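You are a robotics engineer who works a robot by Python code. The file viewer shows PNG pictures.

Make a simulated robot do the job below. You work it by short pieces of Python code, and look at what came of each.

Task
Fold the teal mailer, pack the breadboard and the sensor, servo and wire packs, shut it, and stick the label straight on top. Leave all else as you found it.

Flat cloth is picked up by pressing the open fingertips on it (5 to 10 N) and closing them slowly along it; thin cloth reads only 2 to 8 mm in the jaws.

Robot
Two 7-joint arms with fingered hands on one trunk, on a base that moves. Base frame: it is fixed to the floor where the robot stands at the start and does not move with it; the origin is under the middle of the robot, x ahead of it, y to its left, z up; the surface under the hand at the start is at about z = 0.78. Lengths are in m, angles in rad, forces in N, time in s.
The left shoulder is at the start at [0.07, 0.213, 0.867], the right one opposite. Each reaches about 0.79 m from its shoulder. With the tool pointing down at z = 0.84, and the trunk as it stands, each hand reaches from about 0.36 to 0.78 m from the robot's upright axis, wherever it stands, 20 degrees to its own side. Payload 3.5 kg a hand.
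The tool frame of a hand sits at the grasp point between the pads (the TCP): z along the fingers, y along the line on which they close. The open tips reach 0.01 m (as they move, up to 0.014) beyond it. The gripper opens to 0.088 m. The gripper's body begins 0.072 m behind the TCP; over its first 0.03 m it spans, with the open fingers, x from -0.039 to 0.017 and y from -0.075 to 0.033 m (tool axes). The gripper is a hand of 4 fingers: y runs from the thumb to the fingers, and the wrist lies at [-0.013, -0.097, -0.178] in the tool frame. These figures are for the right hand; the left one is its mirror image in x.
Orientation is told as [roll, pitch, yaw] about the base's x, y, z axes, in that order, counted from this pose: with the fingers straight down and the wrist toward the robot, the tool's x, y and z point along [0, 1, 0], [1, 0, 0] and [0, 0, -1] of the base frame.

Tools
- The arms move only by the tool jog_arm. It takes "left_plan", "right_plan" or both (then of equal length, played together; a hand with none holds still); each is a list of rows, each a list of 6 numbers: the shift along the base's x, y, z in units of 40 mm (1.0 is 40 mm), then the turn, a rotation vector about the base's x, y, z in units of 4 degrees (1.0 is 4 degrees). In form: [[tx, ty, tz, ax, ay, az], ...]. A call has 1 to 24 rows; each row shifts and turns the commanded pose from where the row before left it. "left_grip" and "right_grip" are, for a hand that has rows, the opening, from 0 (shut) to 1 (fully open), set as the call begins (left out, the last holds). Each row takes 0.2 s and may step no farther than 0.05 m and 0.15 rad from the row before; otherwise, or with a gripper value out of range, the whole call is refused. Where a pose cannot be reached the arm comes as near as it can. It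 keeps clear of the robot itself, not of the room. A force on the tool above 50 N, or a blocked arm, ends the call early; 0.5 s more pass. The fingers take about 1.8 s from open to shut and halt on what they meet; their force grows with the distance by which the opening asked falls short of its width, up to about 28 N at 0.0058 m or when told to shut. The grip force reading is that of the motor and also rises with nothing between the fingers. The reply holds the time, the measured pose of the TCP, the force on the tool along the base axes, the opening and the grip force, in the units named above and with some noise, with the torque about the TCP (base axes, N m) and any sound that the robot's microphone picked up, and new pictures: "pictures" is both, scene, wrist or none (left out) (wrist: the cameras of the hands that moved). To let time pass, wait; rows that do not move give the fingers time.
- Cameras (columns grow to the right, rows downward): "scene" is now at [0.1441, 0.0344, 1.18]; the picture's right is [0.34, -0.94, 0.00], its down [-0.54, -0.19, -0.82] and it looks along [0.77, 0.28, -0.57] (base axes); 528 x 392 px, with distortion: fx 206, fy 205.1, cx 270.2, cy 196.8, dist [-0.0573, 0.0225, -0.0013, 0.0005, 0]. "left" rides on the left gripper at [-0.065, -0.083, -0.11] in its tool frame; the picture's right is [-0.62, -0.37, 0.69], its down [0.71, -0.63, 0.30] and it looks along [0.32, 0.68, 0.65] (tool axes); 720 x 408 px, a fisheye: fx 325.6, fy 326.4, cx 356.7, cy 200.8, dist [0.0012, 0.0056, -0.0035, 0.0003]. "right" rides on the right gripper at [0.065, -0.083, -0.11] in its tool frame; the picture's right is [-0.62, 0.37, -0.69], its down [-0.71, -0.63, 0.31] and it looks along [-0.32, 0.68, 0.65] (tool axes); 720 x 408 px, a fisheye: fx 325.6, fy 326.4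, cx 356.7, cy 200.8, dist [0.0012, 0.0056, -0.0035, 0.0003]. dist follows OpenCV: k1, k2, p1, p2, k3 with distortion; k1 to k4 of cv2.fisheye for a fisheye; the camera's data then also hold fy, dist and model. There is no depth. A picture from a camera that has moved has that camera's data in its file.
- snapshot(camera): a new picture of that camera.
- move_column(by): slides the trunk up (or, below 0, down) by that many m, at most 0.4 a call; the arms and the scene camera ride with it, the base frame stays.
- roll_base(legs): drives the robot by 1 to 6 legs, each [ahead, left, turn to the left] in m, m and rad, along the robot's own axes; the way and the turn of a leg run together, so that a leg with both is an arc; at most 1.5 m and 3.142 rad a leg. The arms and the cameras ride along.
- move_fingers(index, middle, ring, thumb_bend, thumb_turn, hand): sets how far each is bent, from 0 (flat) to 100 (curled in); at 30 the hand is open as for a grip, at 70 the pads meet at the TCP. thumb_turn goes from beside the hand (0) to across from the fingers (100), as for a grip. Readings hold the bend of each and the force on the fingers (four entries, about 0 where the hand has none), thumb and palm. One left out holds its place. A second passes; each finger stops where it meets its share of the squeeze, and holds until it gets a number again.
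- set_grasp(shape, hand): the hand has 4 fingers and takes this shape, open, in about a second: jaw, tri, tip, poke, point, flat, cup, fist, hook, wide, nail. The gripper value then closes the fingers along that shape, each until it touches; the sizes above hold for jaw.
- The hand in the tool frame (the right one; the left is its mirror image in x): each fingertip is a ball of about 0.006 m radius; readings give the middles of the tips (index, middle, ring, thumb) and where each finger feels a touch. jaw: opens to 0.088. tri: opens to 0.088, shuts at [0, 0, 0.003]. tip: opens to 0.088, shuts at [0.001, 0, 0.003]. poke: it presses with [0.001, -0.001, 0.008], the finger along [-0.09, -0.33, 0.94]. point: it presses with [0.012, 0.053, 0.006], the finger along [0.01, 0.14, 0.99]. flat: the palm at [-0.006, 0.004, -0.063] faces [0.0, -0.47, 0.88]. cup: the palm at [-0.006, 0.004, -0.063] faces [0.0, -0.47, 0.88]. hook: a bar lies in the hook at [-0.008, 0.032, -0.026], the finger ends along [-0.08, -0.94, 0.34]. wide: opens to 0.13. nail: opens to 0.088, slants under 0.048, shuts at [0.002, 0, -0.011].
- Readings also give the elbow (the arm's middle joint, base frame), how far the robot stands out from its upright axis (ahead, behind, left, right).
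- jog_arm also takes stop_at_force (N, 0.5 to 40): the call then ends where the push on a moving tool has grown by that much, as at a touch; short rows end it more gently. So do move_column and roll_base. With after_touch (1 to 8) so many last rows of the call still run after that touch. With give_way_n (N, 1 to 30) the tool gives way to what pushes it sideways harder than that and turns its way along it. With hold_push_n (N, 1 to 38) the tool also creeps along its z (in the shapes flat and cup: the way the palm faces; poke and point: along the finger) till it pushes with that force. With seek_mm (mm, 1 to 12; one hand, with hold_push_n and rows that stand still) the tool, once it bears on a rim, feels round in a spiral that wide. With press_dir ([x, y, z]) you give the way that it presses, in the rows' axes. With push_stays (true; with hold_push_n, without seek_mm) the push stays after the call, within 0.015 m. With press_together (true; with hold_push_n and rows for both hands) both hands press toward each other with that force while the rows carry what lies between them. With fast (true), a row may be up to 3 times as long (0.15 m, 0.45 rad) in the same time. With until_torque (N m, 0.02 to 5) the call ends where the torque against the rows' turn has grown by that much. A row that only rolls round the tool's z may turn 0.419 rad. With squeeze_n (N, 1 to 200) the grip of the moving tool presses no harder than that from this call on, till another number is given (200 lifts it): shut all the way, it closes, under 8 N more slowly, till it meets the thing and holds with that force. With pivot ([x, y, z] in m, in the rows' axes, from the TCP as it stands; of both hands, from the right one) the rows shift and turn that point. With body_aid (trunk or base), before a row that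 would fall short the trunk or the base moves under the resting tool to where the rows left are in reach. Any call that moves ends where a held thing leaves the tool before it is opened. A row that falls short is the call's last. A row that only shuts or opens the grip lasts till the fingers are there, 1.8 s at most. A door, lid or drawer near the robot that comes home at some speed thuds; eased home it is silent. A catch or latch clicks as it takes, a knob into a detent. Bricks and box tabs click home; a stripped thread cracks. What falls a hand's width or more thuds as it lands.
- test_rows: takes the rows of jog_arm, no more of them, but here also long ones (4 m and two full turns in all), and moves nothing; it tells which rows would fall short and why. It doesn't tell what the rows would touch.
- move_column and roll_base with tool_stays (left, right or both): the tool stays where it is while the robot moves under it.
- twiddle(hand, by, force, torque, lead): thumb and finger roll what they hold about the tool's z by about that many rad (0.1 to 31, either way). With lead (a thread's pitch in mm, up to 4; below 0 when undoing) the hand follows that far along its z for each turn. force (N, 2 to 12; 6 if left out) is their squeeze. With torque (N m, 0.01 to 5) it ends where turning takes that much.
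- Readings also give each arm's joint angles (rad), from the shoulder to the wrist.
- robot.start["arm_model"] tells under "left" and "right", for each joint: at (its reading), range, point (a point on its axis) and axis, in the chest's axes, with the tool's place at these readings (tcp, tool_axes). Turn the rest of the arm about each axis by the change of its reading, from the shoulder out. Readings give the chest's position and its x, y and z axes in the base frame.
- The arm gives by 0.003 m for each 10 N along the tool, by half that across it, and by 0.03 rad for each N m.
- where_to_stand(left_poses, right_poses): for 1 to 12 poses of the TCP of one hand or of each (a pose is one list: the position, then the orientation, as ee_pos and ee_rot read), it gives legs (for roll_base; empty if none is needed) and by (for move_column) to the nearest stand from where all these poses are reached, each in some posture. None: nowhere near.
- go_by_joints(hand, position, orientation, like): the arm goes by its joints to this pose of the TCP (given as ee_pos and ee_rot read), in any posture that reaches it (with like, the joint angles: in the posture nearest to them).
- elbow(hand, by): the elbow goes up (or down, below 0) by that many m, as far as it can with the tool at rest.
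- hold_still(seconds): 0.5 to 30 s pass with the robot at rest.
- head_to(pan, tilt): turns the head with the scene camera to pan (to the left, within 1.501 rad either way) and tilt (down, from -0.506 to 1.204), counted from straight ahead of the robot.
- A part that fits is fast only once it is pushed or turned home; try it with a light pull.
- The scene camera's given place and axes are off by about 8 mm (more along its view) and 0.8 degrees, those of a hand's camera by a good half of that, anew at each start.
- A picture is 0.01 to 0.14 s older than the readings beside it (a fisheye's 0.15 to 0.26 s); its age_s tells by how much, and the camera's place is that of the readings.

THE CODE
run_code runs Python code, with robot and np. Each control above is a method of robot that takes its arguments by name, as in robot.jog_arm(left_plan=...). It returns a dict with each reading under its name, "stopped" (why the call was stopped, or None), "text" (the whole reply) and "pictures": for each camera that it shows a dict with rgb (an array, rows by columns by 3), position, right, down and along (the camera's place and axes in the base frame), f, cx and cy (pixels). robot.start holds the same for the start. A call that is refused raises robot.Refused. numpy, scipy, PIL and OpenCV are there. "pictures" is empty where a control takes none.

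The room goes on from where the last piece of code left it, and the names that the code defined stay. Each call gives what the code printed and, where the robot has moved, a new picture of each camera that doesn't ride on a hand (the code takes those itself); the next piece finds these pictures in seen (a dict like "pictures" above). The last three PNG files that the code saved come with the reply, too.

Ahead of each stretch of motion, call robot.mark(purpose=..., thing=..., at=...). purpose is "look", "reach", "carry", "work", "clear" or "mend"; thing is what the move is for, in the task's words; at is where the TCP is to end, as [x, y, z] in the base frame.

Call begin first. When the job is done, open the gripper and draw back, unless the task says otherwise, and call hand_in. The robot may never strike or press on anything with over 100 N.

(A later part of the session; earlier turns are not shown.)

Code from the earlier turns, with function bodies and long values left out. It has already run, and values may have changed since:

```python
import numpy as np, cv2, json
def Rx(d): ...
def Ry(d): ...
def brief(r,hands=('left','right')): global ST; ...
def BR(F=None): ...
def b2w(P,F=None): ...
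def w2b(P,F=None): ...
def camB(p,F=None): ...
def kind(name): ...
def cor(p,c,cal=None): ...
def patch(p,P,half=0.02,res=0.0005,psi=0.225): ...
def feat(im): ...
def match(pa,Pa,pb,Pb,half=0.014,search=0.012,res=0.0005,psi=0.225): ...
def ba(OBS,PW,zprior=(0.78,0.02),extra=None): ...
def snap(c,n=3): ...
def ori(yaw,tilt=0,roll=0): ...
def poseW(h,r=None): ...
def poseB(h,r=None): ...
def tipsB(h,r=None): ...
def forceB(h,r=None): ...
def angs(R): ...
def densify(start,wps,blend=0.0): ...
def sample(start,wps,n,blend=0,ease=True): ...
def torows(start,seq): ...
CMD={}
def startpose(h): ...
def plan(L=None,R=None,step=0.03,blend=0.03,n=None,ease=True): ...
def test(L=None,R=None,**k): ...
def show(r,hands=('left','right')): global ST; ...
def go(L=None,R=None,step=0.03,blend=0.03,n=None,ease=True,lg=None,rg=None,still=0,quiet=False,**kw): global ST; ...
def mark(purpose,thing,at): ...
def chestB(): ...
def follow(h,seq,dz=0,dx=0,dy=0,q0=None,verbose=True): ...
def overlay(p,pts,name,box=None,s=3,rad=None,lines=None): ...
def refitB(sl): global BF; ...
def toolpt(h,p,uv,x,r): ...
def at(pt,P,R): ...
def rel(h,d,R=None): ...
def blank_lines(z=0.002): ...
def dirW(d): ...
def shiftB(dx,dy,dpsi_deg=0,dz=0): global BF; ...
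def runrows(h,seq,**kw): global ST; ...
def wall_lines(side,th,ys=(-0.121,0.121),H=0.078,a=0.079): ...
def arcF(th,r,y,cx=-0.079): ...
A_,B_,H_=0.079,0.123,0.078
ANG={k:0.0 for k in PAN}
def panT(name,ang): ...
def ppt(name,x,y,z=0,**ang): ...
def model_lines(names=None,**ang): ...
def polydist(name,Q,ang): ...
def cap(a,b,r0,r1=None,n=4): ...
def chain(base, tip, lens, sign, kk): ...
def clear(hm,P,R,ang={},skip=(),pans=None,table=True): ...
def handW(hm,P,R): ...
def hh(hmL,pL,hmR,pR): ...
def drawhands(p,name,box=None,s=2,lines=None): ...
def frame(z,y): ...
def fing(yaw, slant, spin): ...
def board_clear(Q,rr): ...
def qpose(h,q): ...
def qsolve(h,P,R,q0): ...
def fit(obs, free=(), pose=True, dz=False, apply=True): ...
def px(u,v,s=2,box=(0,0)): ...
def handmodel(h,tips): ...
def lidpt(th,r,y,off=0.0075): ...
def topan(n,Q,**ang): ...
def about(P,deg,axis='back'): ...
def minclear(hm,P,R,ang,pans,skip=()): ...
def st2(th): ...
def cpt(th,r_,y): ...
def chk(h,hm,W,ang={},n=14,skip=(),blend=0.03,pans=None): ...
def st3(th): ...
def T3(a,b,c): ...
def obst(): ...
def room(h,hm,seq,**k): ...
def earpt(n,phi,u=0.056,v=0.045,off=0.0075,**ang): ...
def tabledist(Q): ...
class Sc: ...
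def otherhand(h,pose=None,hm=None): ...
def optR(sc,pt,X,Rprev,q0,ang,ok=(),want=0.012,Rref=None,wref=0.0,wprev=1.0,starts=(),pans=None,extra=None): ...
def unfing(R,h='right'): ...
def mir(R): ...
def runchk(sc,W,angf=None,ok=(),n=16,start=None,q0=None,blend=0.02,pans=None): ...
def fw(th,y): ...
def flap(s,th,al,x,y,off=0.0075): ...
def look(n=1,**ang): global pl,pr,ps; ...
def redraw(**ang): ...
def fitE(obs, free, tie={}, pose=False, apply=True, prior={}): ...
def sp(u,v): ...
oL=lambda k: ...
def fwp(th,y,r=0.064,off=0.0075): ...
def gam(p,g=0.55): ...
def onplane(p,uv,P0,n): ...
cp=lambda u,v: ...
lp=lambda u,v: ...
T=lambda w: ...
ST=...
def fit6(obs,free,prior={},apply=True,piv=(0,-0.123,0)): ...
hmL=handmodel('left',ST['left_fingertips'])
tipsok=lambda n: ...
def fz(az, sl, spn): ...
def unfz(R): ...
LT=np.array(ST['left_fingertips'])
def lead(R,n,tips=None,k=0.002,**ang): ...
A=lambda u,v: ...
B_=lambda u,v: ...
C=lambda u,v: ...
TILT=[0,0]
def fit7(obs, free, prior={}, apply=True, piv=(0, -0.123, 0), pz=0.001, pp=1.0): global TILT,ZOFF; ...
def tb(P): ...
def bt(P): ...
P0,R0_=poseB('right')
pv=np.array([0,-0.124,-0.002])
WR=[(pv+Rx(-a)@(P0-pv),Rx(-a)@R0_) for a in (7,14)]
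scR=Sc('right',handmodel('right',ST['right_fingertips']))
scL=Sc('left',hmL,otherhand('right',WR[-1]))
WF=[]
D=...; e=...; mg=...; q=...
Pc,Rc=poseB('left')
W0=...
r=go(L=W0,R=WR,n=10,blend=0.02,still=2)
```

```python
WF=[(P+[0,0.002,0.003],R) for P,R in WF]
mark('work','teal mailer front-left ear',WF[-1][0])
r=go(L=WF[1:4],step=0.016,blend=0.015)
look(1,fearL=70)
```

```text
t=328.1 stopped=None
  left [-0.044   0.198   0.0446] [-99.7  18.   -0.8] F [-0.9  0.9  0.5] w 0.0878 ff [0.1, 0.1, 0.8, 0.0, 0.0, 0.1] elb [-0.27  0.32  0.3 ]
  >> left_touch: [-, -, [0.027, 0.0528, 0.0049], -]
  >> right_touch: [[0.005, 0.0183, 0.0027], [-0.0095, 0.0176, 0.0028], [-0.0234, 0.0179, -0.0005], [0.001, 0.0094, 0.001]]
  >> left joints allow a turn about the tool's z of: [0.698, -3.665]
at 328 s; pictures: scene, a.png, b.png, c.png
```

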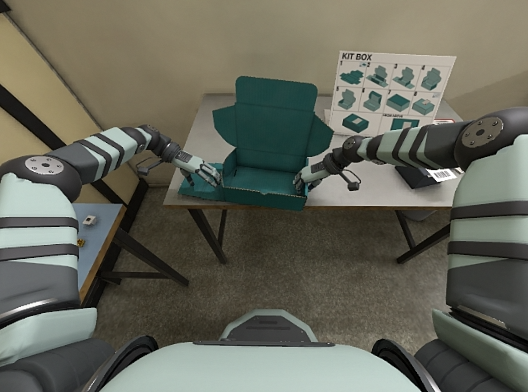

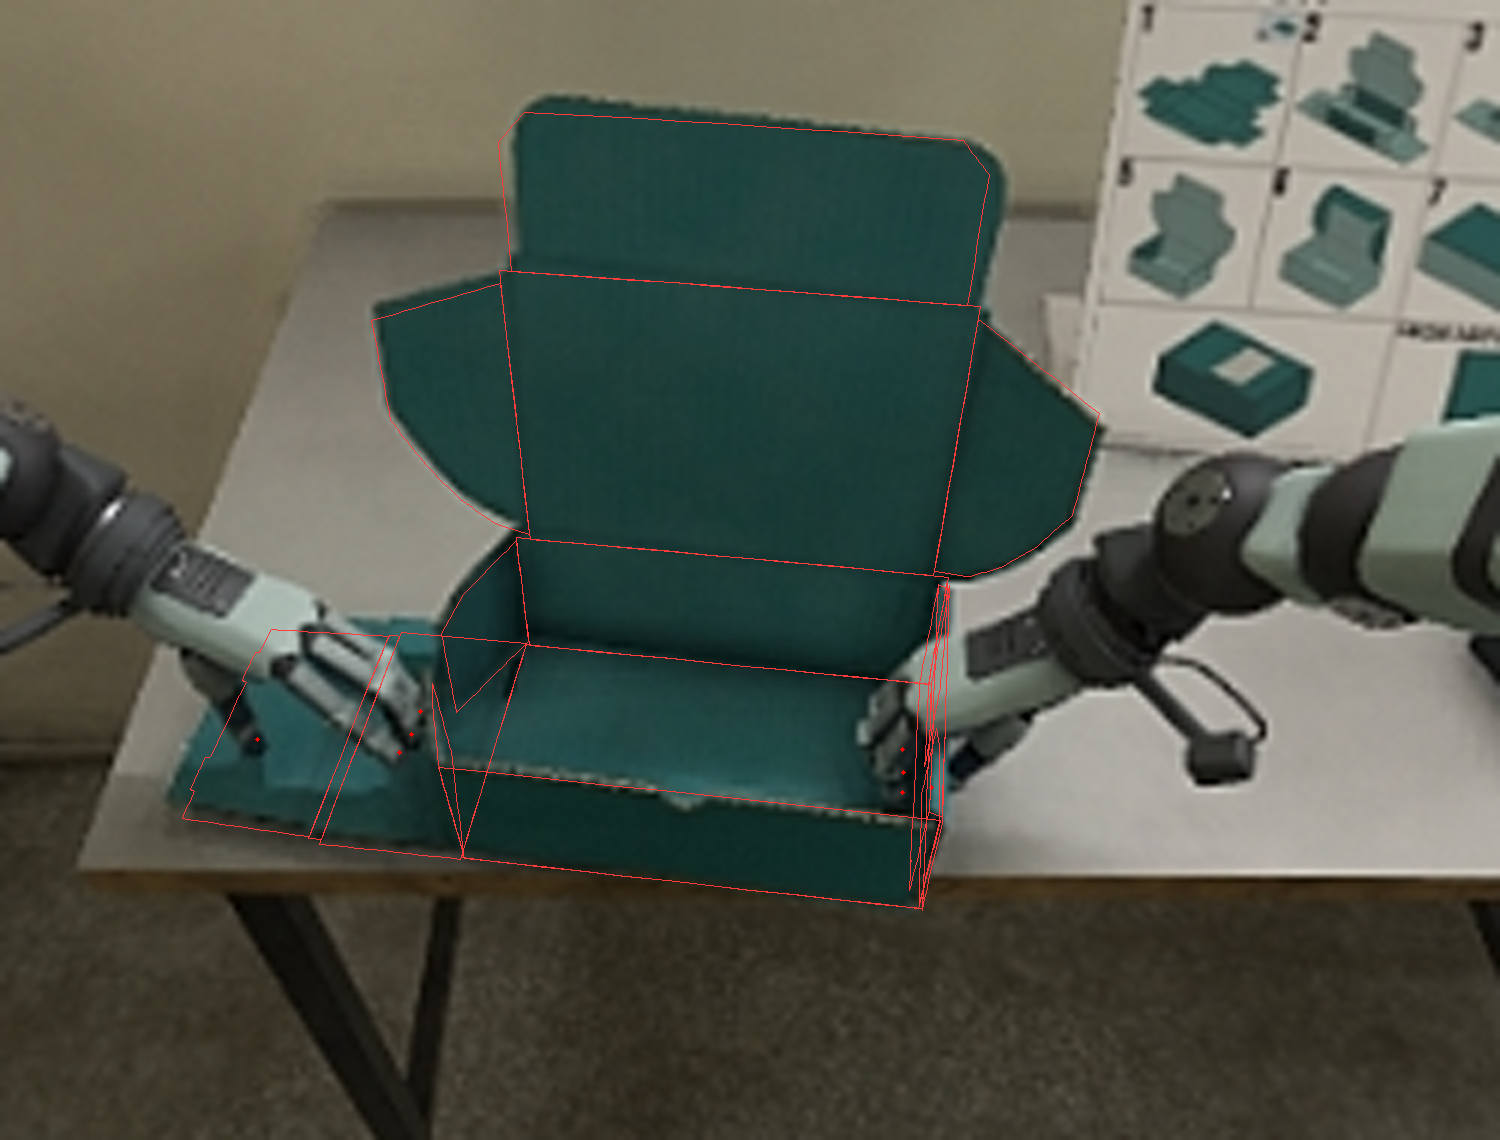

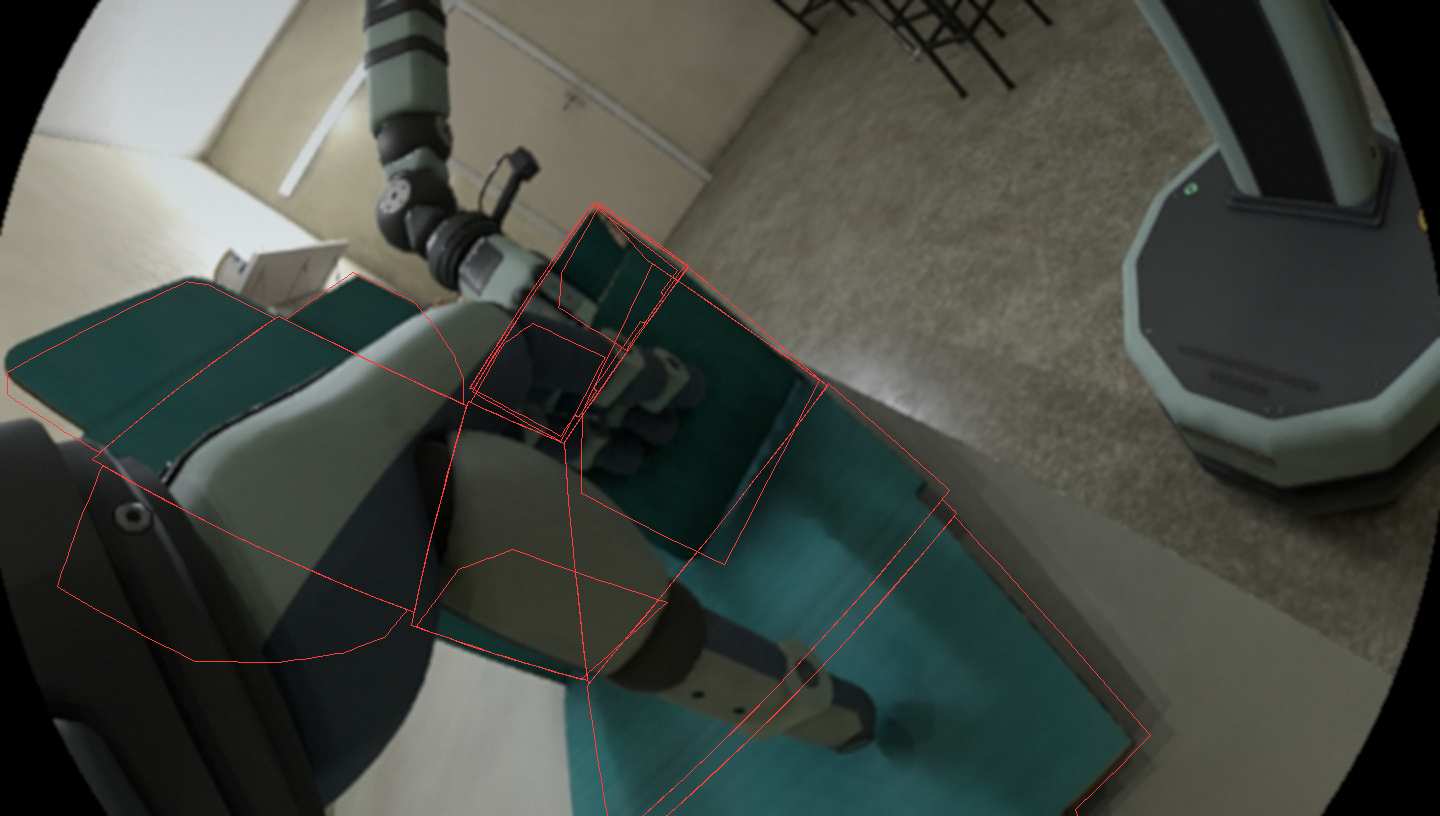

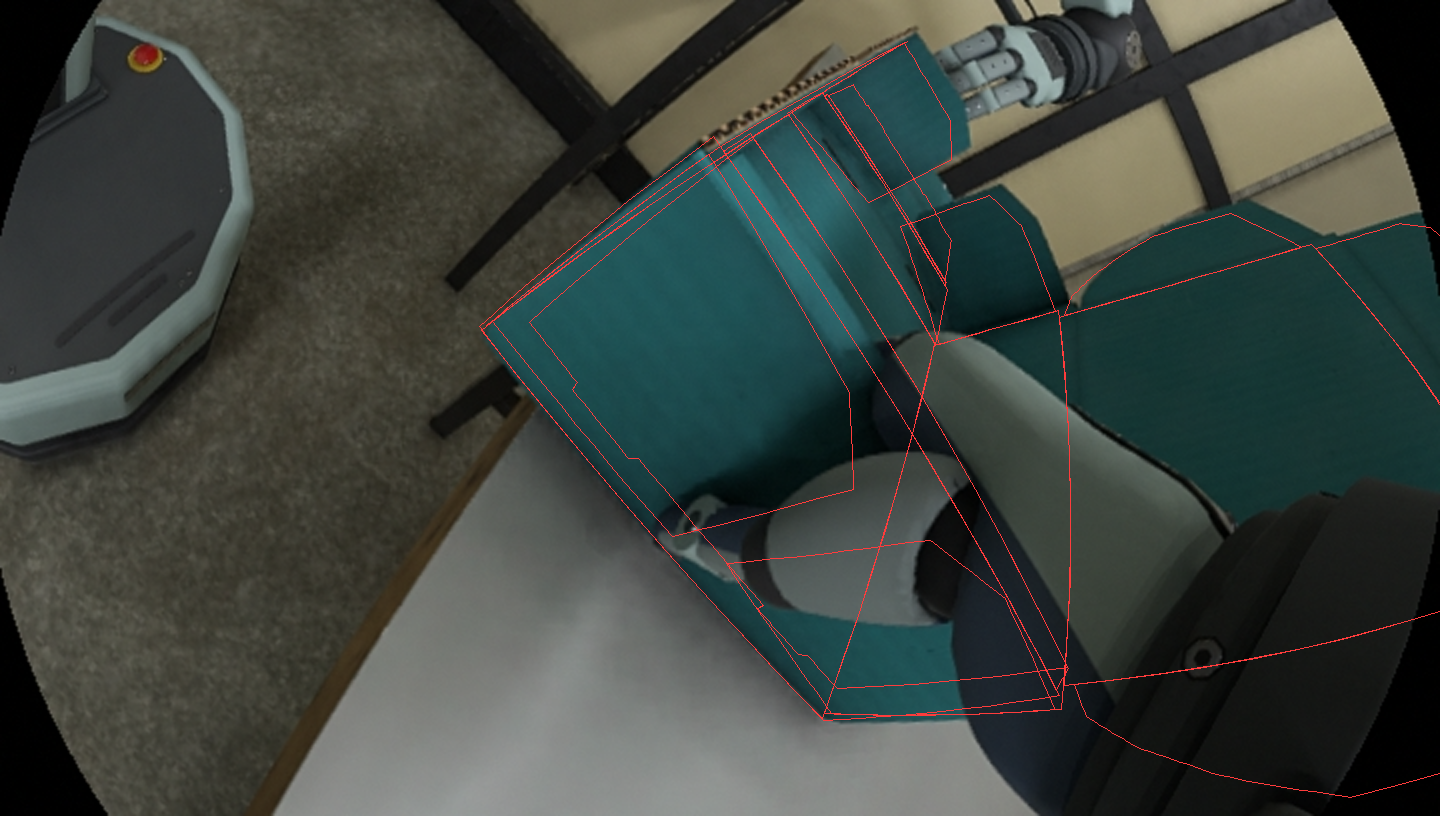

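```python
r=go(L=WF[4:],step=0.016,blend=0.015,still=2)
look(1,fearL=143)
```

```text
t=331.1 stopped=None
  left [-0.0502  0.1222  0.0421] [-69.9  22.8  -8.7] F [ 0.3 -0.4 -0.8] w 0.088 ff [0.5, 0.0, 0.0, 0.0, 0.0, 0.1] elb [-0.32  0.37  0.29]
  >> left_touch: [[-0.0088, 0.0539, 0.0041], -, -, -]
  >> right_touch: [[0.0051, 0.0186, 0.0032], [-0.0086, 0.0193, 0.0026], [-0.0229, 0.0163, 0.0001], [0.0008, 0.0094, 0.001]]
  >> left joints allow a turn about the tool's z of: [2.793, -5.585]
at 331 s; pictures: scene, a.png, b.png, c.png
```

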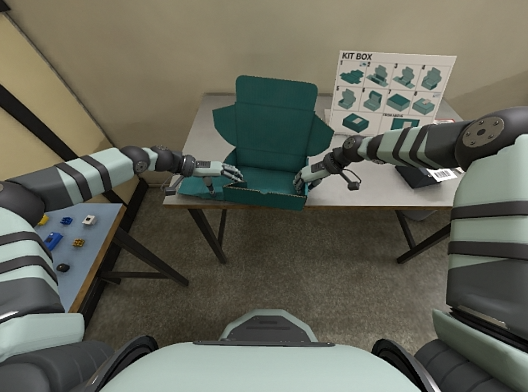

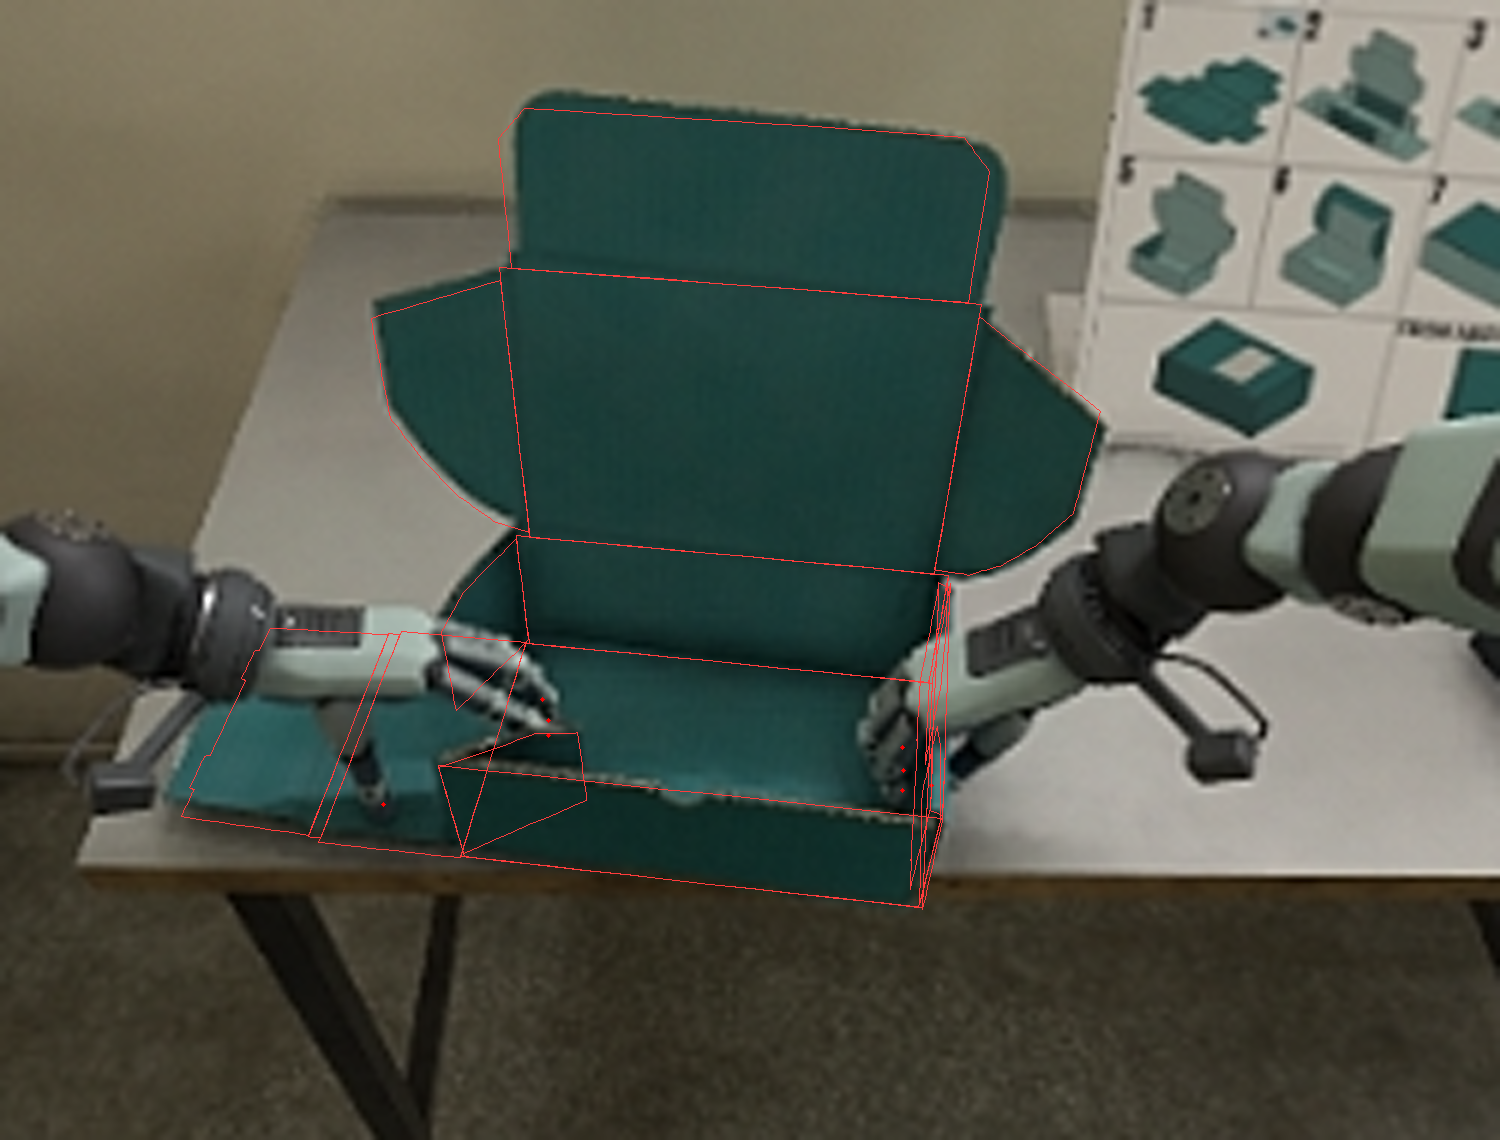

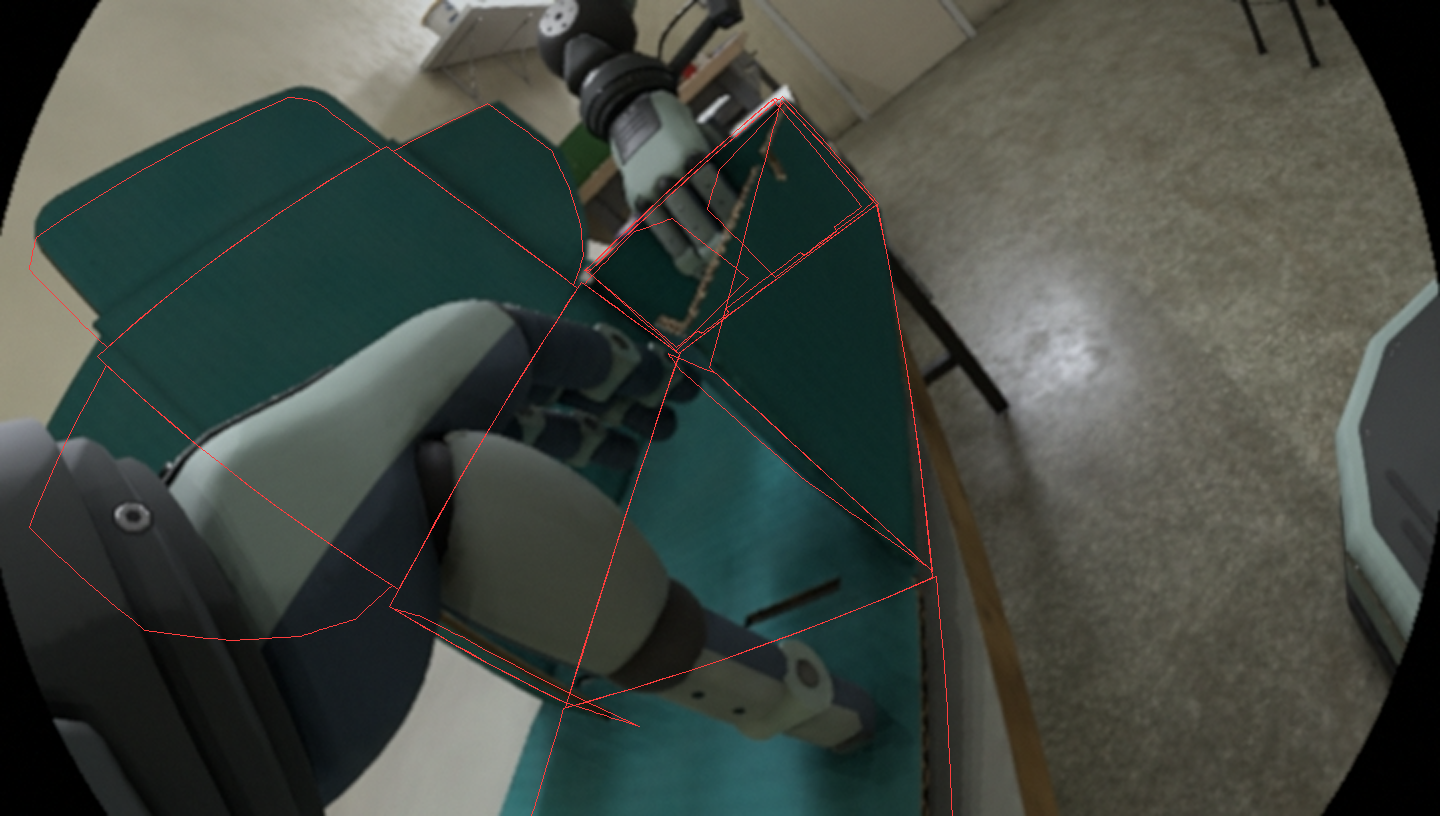

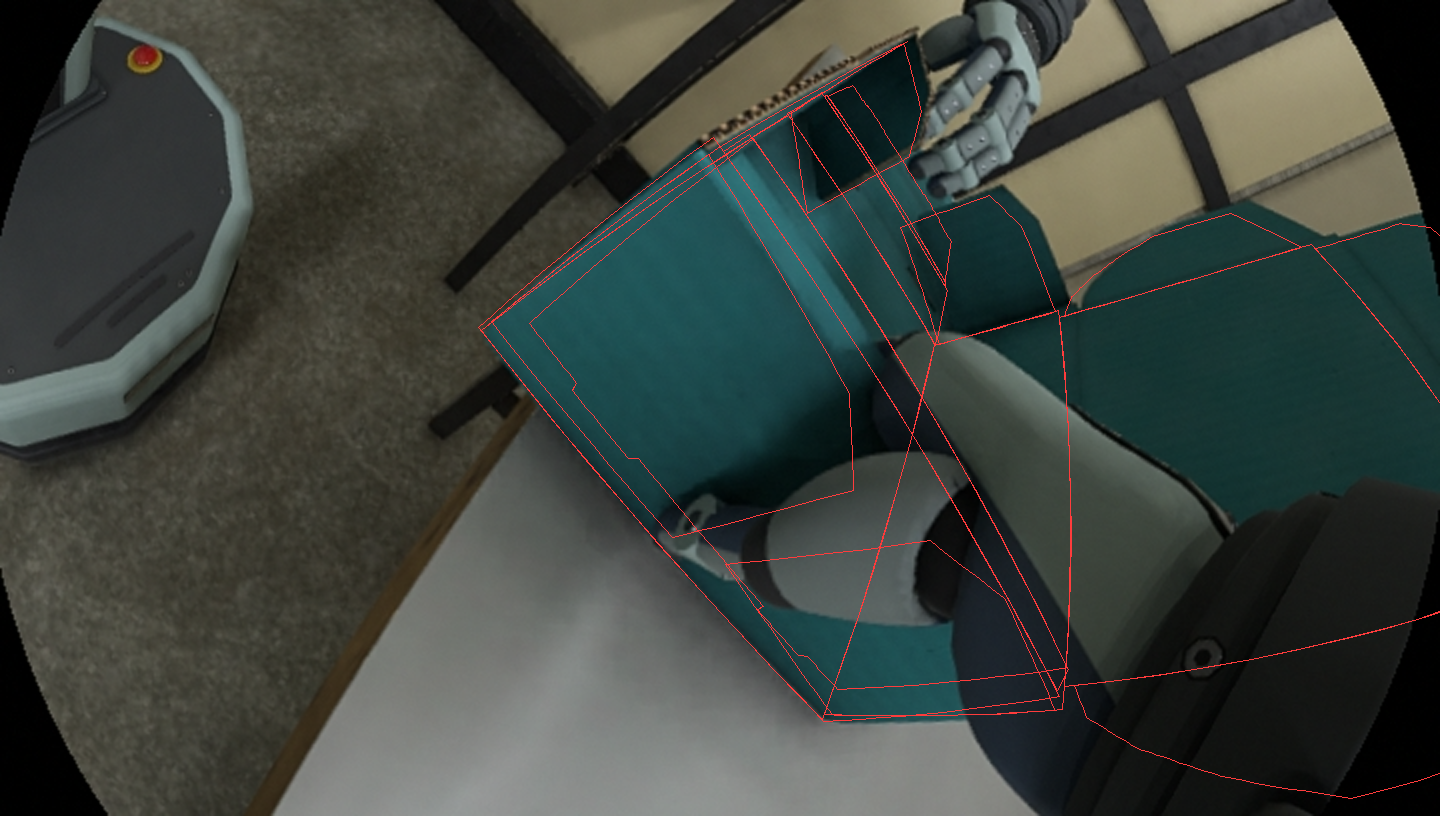

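```python
for i in range(3):
    r=robot.hold_still(seconds=2.5); ST=r
    print(r['time_s'],np.array(r['left_mean force'])@BR(),r['left_finger forces'],np.array(r['right_mean force'])@BR(),r['right_width'],[l for l in r['text'].split('\n') if 'sound' in l or 'heard' in l])
ps=snap('scene',2); pl=snap('left',1); pr=snap('right',1)
overlay(gam(ps,0.7),[],'a.png',box=(160,65,345,220),s=8)
overlay(gam(pl,0.5),[],'b.png',box=(0,0,520,408),s=3)
overlay(gam(pr,0.55),[],'c.png',box=(200,0,720,408),s=3)
```

```text
333.7 [ 0.6329  0.5779 -0.05  ] [0.6, 0.0, 0.0, 0.0, 0.1, 0.0] [-0.0583 -3.2814 21.08  ] 0.0094 []
336.2 [0.4617 0.284  0.05  ] [0.5, 0.0, 0.0, 0.0, 0.0, 0.1] [-0.0497 -2.8098 21.25  ] 0.0094 []
338.8 [ 0.5255  0.3176 -0.13  ] [0.6, 0.1, 0.1, 0.0, 0.0, 0.1] [-0.0901 -2.7152 21.    ] 0.0094 []
at 339 s; pictures: scene, a.png, b.png, c.png
```

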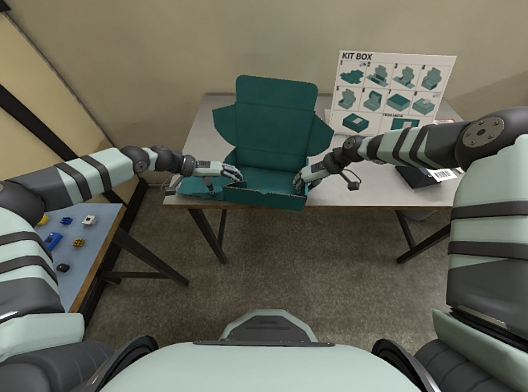

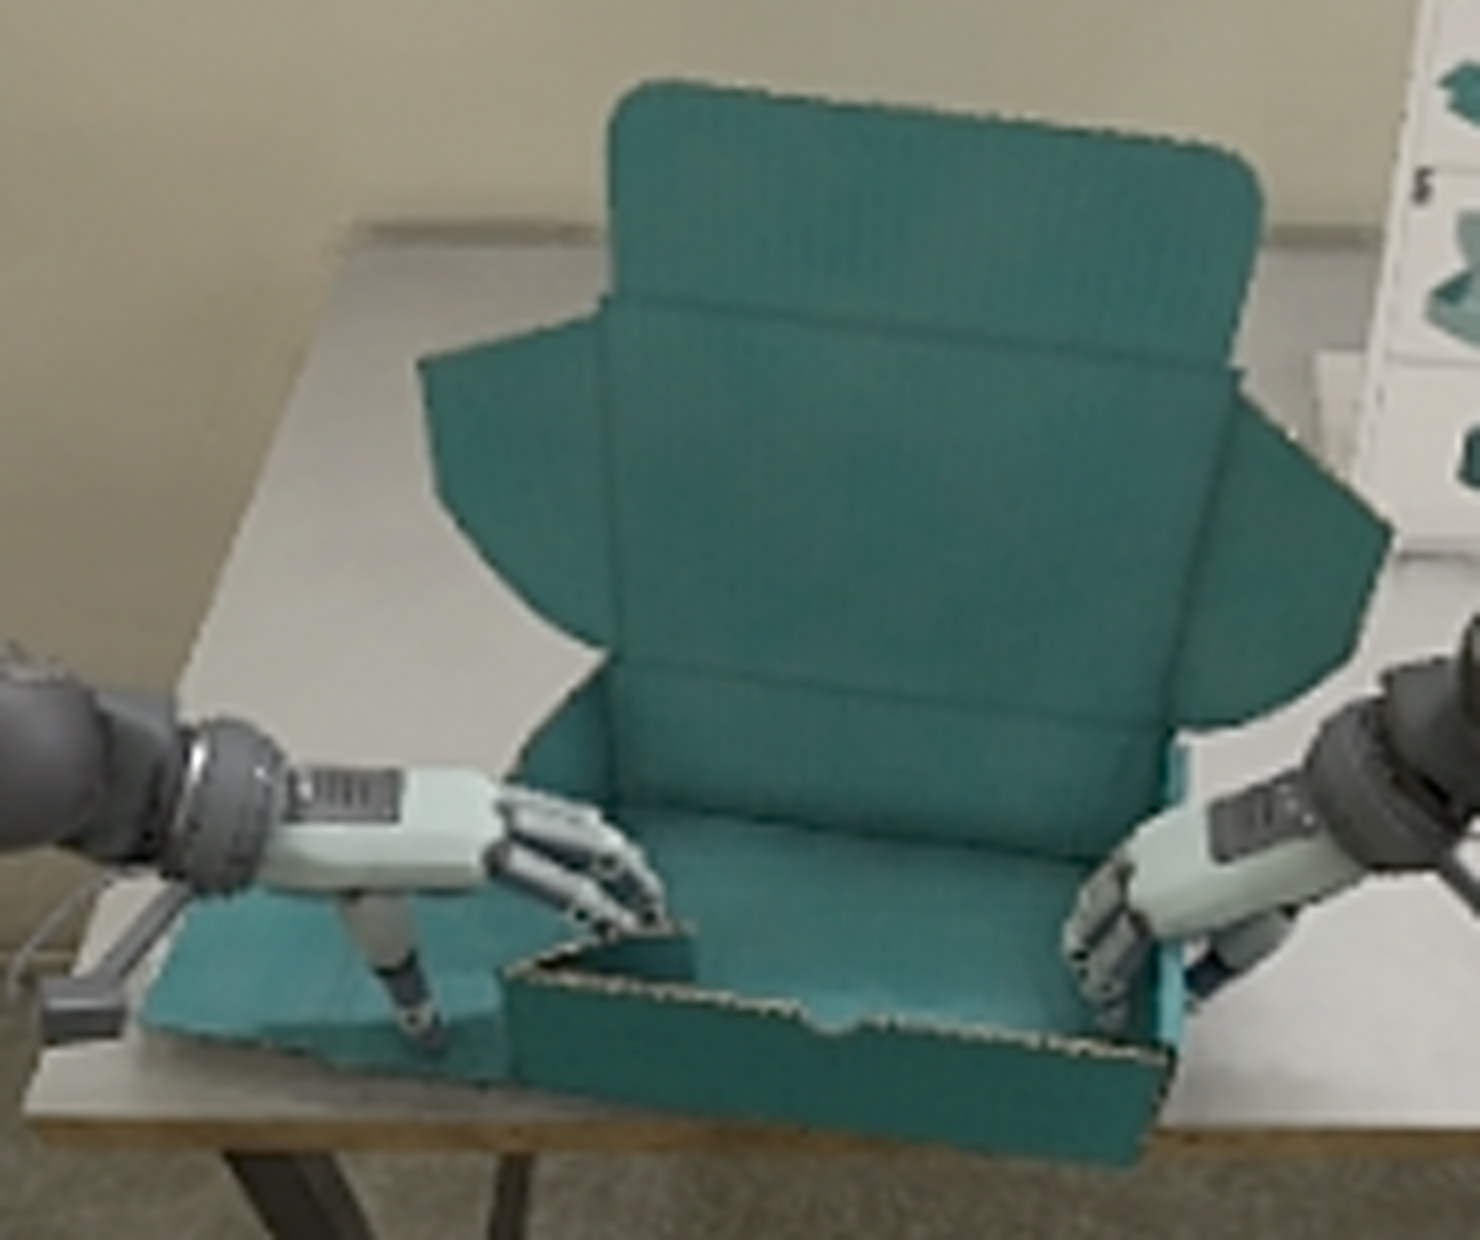

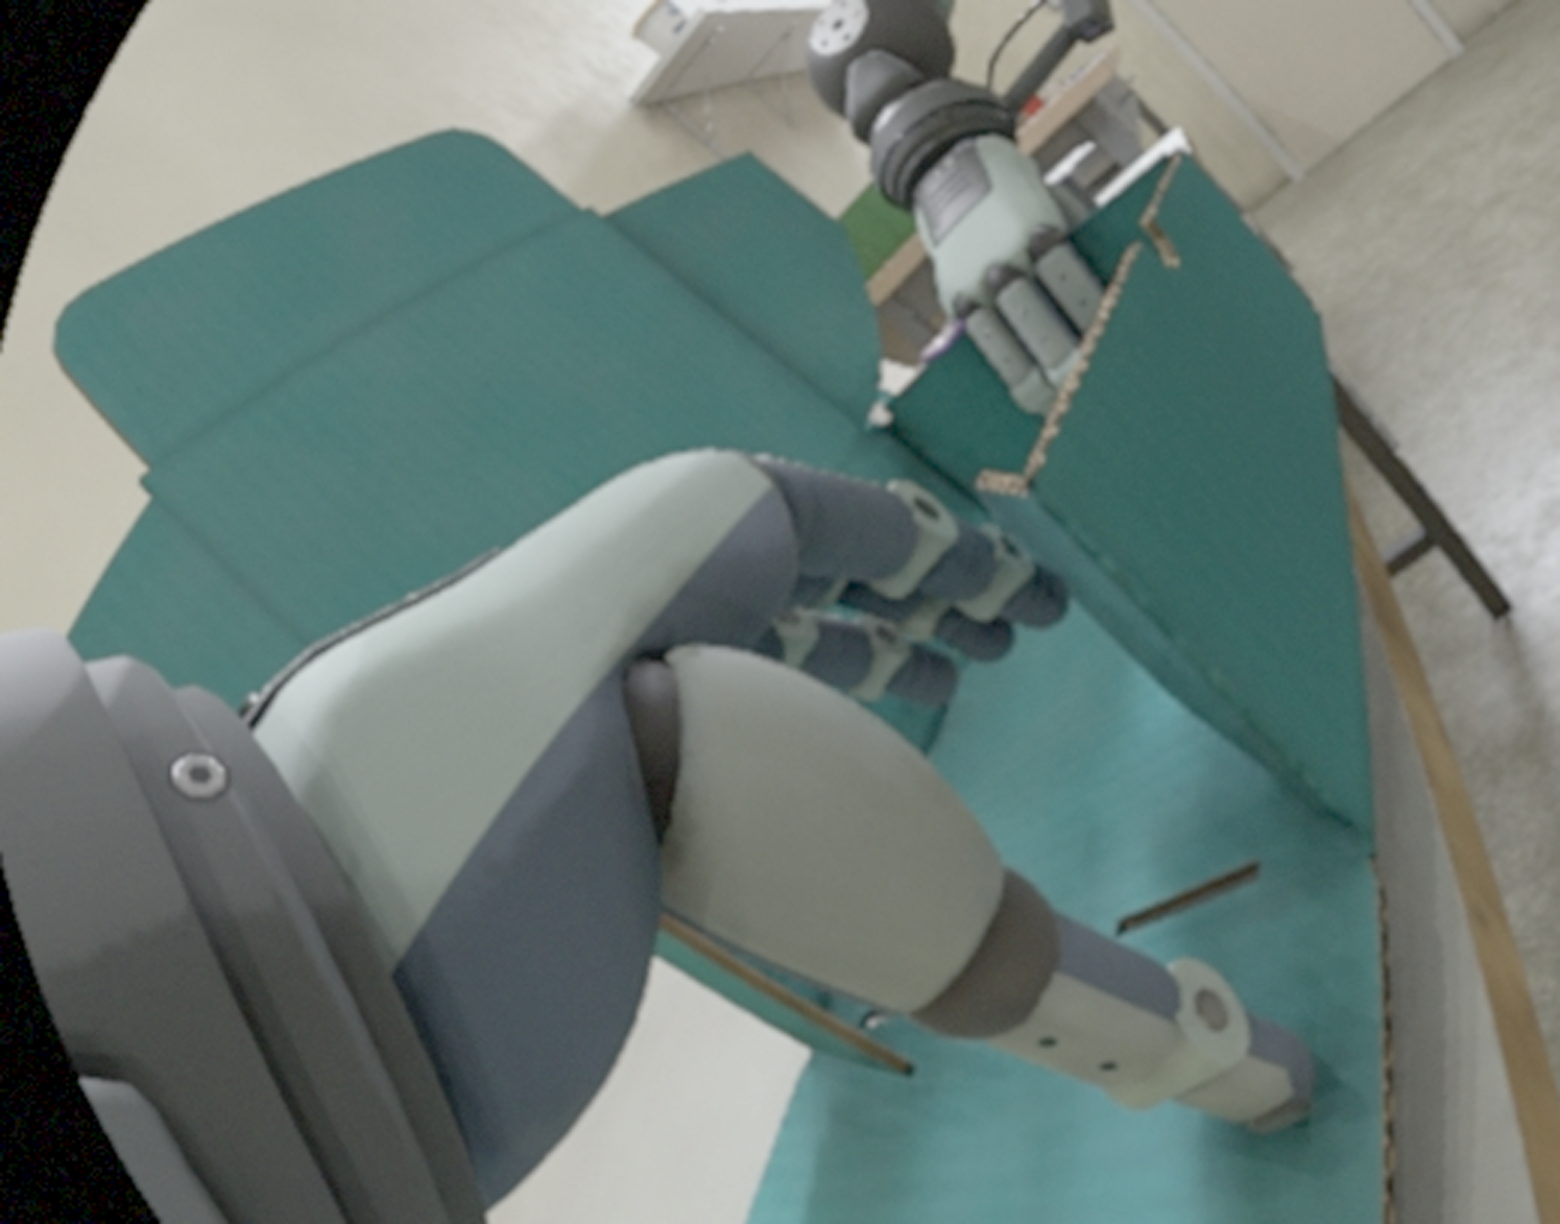

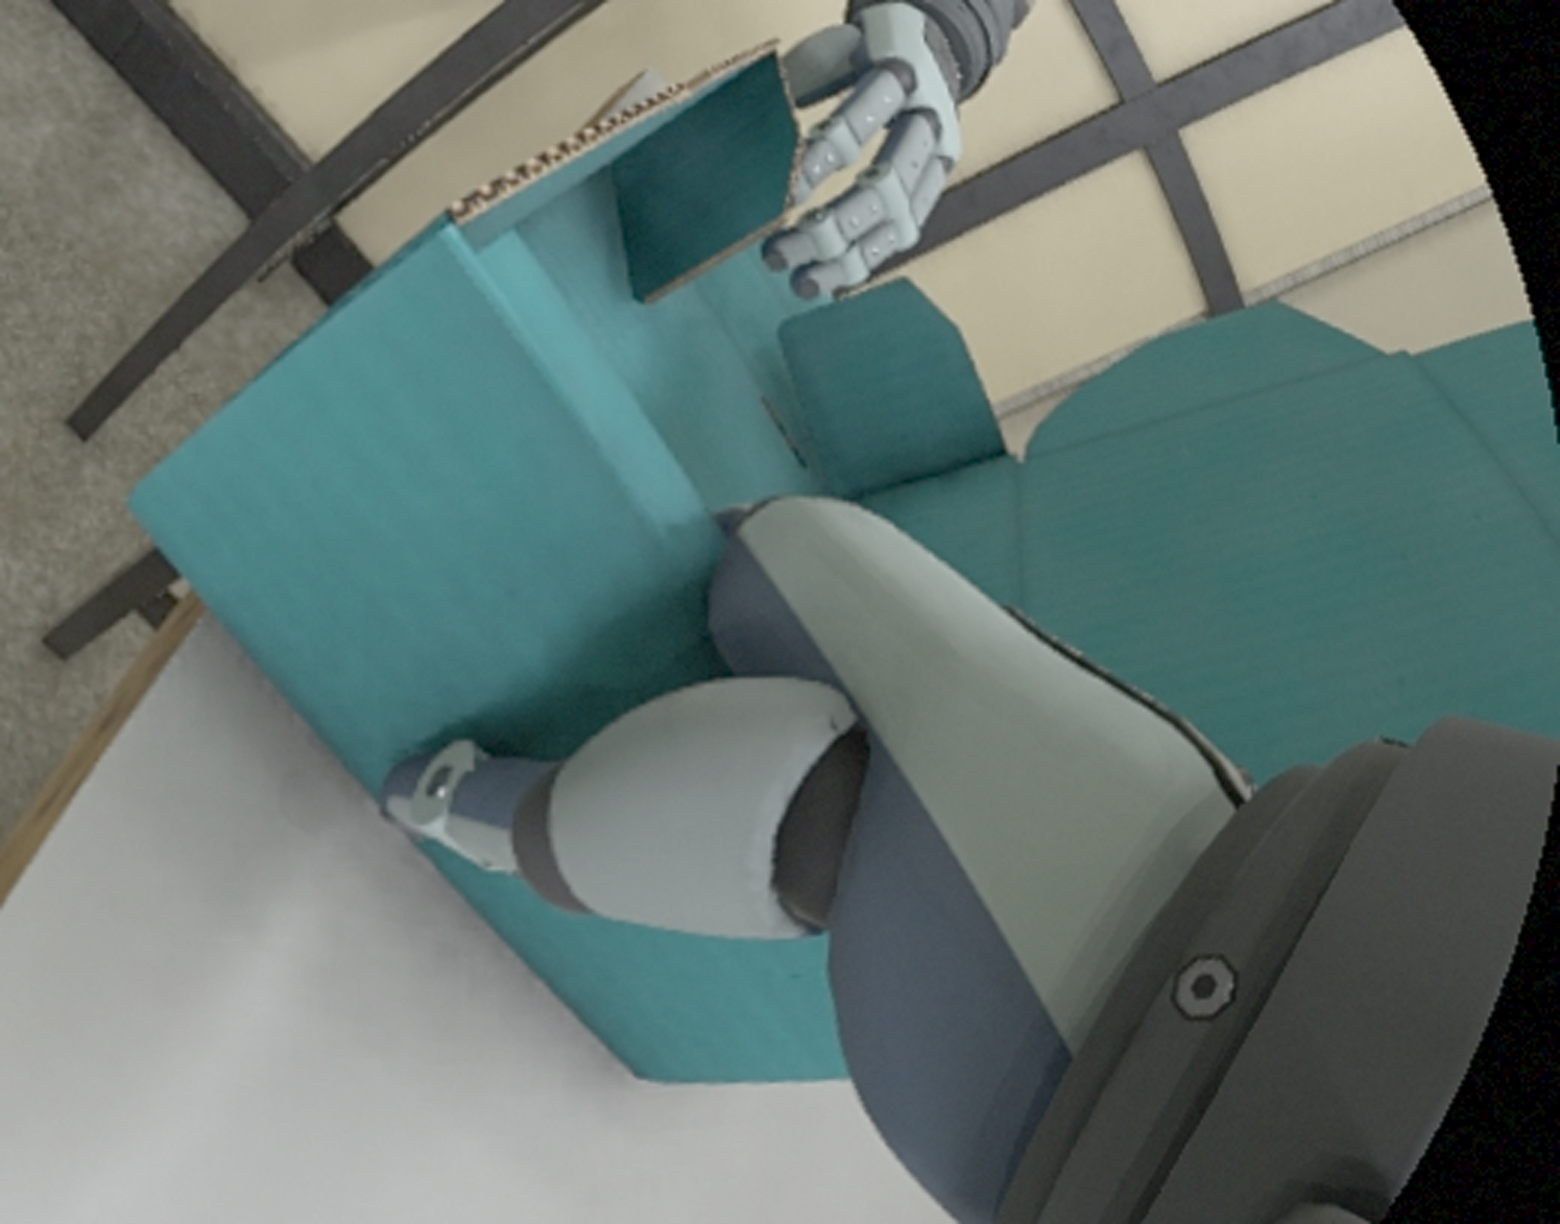

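```python
A=lambda u,v:px(u,v,8,(160,65)); B_=lambda u,v:px(u,v,3,(0,0)); C=lambda u,v:px(u,v,3,(200,0))
obs=[(ps,'lid',(0.31,0.113),A(602,296)),(ps,'lid',(0.31,-0.113),A(1245,369)),(ps,'back',(0.157,0.121),A(603,657)),
(ps,'wingL',(0.281,0.181),A(417,360)),(ps,'wingR',(0.281,-0.181),A(1394,530)),
(ps,'inL',(-0.073,0.284),A(138,1026)),(ps,'front',(-0.157,-0.121),A(1168,1057)),(ps,'base',(-0.080,-0.123,-0.002),A(1134,1167)),(ps,'front',(-0.157,0.121),A(503,972)),
(ps,'front',(-0.157,0.0),A(833,1014)),
(pl,'front',(-0.157,-0.121),B_(1177,157)),(pl,'front',(-0.157,0.121),B_(1028,485)),(pl,'base',(-0.080,0.123,0.0),B_(1372,850)),(pl,'lid',(0.31,-0.113),B_(587,208)),(pl,'lid',(0.31,0.113),B_(140,483)),(pl,'wingR',(0.281,-0.181),B_(749,152)),(pl,'base',(-0.042,0.116),B_(1188,897)),(pl,'bearL',(0.082,0.194),B_(911,1071)),(pl,'outL',(0.08,0.123),B_(812,1050)),
(pr,'base',(-0.080,-0.124,-0.002),C(128,503)),(pr,'outR',(-0.08,-0.202),C(447,218)),(pr,'bearL',(0.139,0.194),C(903,278)),(pr,'bearL',(0.151,0.172),C(957,326)),(pr,'bearL',(0.082,0.194),C(778,326)),
(pr,'base',(0.080,-0.124,-0.002),C(640,1079)),(pr,'lid',(0.31,0.113),C(1407,351)),(pr,'wingL',(0.281,0.181),C(1276,299)),(pr,'back',(0.157,0.121),C(1006,453)),(pr,'base',(0.042,0.116),C(783,432)),(pr,'front',(-0.157,0.121),C(777,44)),(pr,'fearL',(-0.082,0.194),C(642,303)),(pr,'fearL',(-0.139,0.194),C(787,212))]
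ANG['fearL']=137
fit7(obs,['front','back','lid','wingL','wingR','bearL','fearL','outR','outL'],prior={'outL':(0,1),'lid':(0,2)})
print(bt(tipsB('right'))); print(bt(tipsB('left')),topan('fearL',bt(tipsB('left')))); print(poseB('left')[0],angs(poseB('left')[1]))
A_
```

```text
shift [0.0009 0.0037] turn 0.24 roll 2.69 pitch -0.79 z -0.0006 {'front': 88.9, 'back': 83.5, 'lid': 0.5, 'wingL': 2.8, 'wingR': 34.0, 'bearL': 70.0, 'fearL': 142.8, 'outR': 89.3, 'outL': -0.4} res [-0.9 -0.6  0.6 -0.1 -0.  -0.6 -0.3 -0.7  0.6 -1.3  0.1 -0.6  1.2  0.2  1.1  1.  -1.  -0.4  0.1 -0.   0.6 -2.6  0.  -0.1  0.1  0.1  0.6 -0.3 -1.  -0.4 -1.7
 -1.8 -0.3 -0.2  0.4  0.2 -2.6  1.1 -2.3 -0.8  0.8  1.6  1.7  0.1  0.1 -0.5 -1.   0.2 -1.2 -1.3 -3.3  0.6 -0.6 -0.1  2.8 -0.1 -1.   0.7  0.4 -1.1 -2.   1.1
 -0.3  1.4 -0.8 -0.6 -0.4  0.3]
[[-0.018  -0.1118  0.0145]
 [-0.005  -0.1117  0.0152]
 [ 0.0089 -0.11    0.0176]
 [-0.0142 -0.1271  0.0169]]
[[-0.0417  0.0823  0.0469]
 [-0.0255  0.0792  0.048 ]
 [-0.0128  0.0849  0.0495]
 [-0.0656  0.1625  0.01  ]] [[-0.1252  0.1749 -0.007 ]
 [-0.126   0.1872 -0.018 ]
 [-0.1273  0.1904 -0.0316]
 [-0.0888  0.0962 -0.0359]]
[-0.0505  0.119   0.0423] [-70.1  22.8  -8.7]
at 339 s; pictures: none, as the robot has not moved
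```

```python
def TB(W):
    Rt=Rx(TILT[0])@Ry(TILT[1]); return [(tb(P),Rt@R) for P,R in W]
def BT(P,R): return bt(P),(Rx(TILT[0])@Ry(TILT[1])).T@R
Pb,Rb=BT(*poseB('left')); print(Pb,unfz(Rb))
q=np.array(ST['left_joint angles']); WD=[]
for phi,o in ((143,(-92,68,20)),(155,(-93,69,22)),(167,(-94,70,24))):
    R=fz(*o); X=earpt('fearL',phi,u=0.056,v=0.05,off=0.0072); P,R=at(lead(R,'fearL',fearL=phi),X,R); WD.append((P,R))
    q,e,mg,D=scL.ev(P,R,q,dict(fearL=phi),tipsok('fearL')); print(phi,P,mg.min().round(2),scL.worst(D,4),(P+R@LT[3]).round(3))
```

```text
[-0.05    0.1207  0.0322] [-93.  63.  21.]
143 [-0.05    0.1248  0.0364] 1.08 [(1.2, 'fearL', 'idx'), (11.0, 'outL', 'thumbtip'), (12.2, 'table', 'thumbtip'), (30.8, 'brL', 'thumbtip')] [-0.065  0.168  0.018]
155 [-0.06    0.1176  0.0371] 1.0 [(1.0, 'fearL', 'idx'), (12.7, 'outL', 'thumbtip'), (13.9, 'table', 'thumbtip'), (24.2, 'front', 'idx')] [-0.076  0.161  0.019]
167 [-0.0714  0.1124  0.0378] 0.93 [(0.8, 'fearL', 'idx'), (13.8, 'front', 'idx'), (15.6, 'table', 'thumbtip'), (15.9, 'outL', 'thumbtip')] [-0.088  0.156  0.021]
at 339 s; pictures: none, as the robot has not moved
```

```python
W=TB(WD[1:])
mark('work','teal mailer front-left ear',W[-1][0])
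r=go(L=W,n=6,stop_at_force=2.5)
print(topan('fearL',bt(tipsB('left')),fearL=167)[0])
look(1,fearL=167)
```

```text
t=340.6 stopped=None
  left [-0.0715  0.109   0.0466] [-69.1  16.1  -6.8] F [1.3 0.9 0.1] w 0.0855 ff [0.6, 0.0, 0.1, 0.0, 0.0, 0.0] elb [-0.33  0.38  0.3 ]
  >> left_touch: [[-0.0117, 0.039, -0.0156], -, -, -]
  >> right_touch: [[0.0043, 0.02, 0.0031], [-0.0093, 0.0185, 0.0024], [-0.023, 0.0168, -0.0001], [0.0008, 0.0082, 0.0]]
  >> left joints allow a turn about the tool's z of: [2.618, -5.236]
[-0.1264  0.1748 -0.0066]
at 341 s; pictures: scene, a.png, b.png, c.png
```

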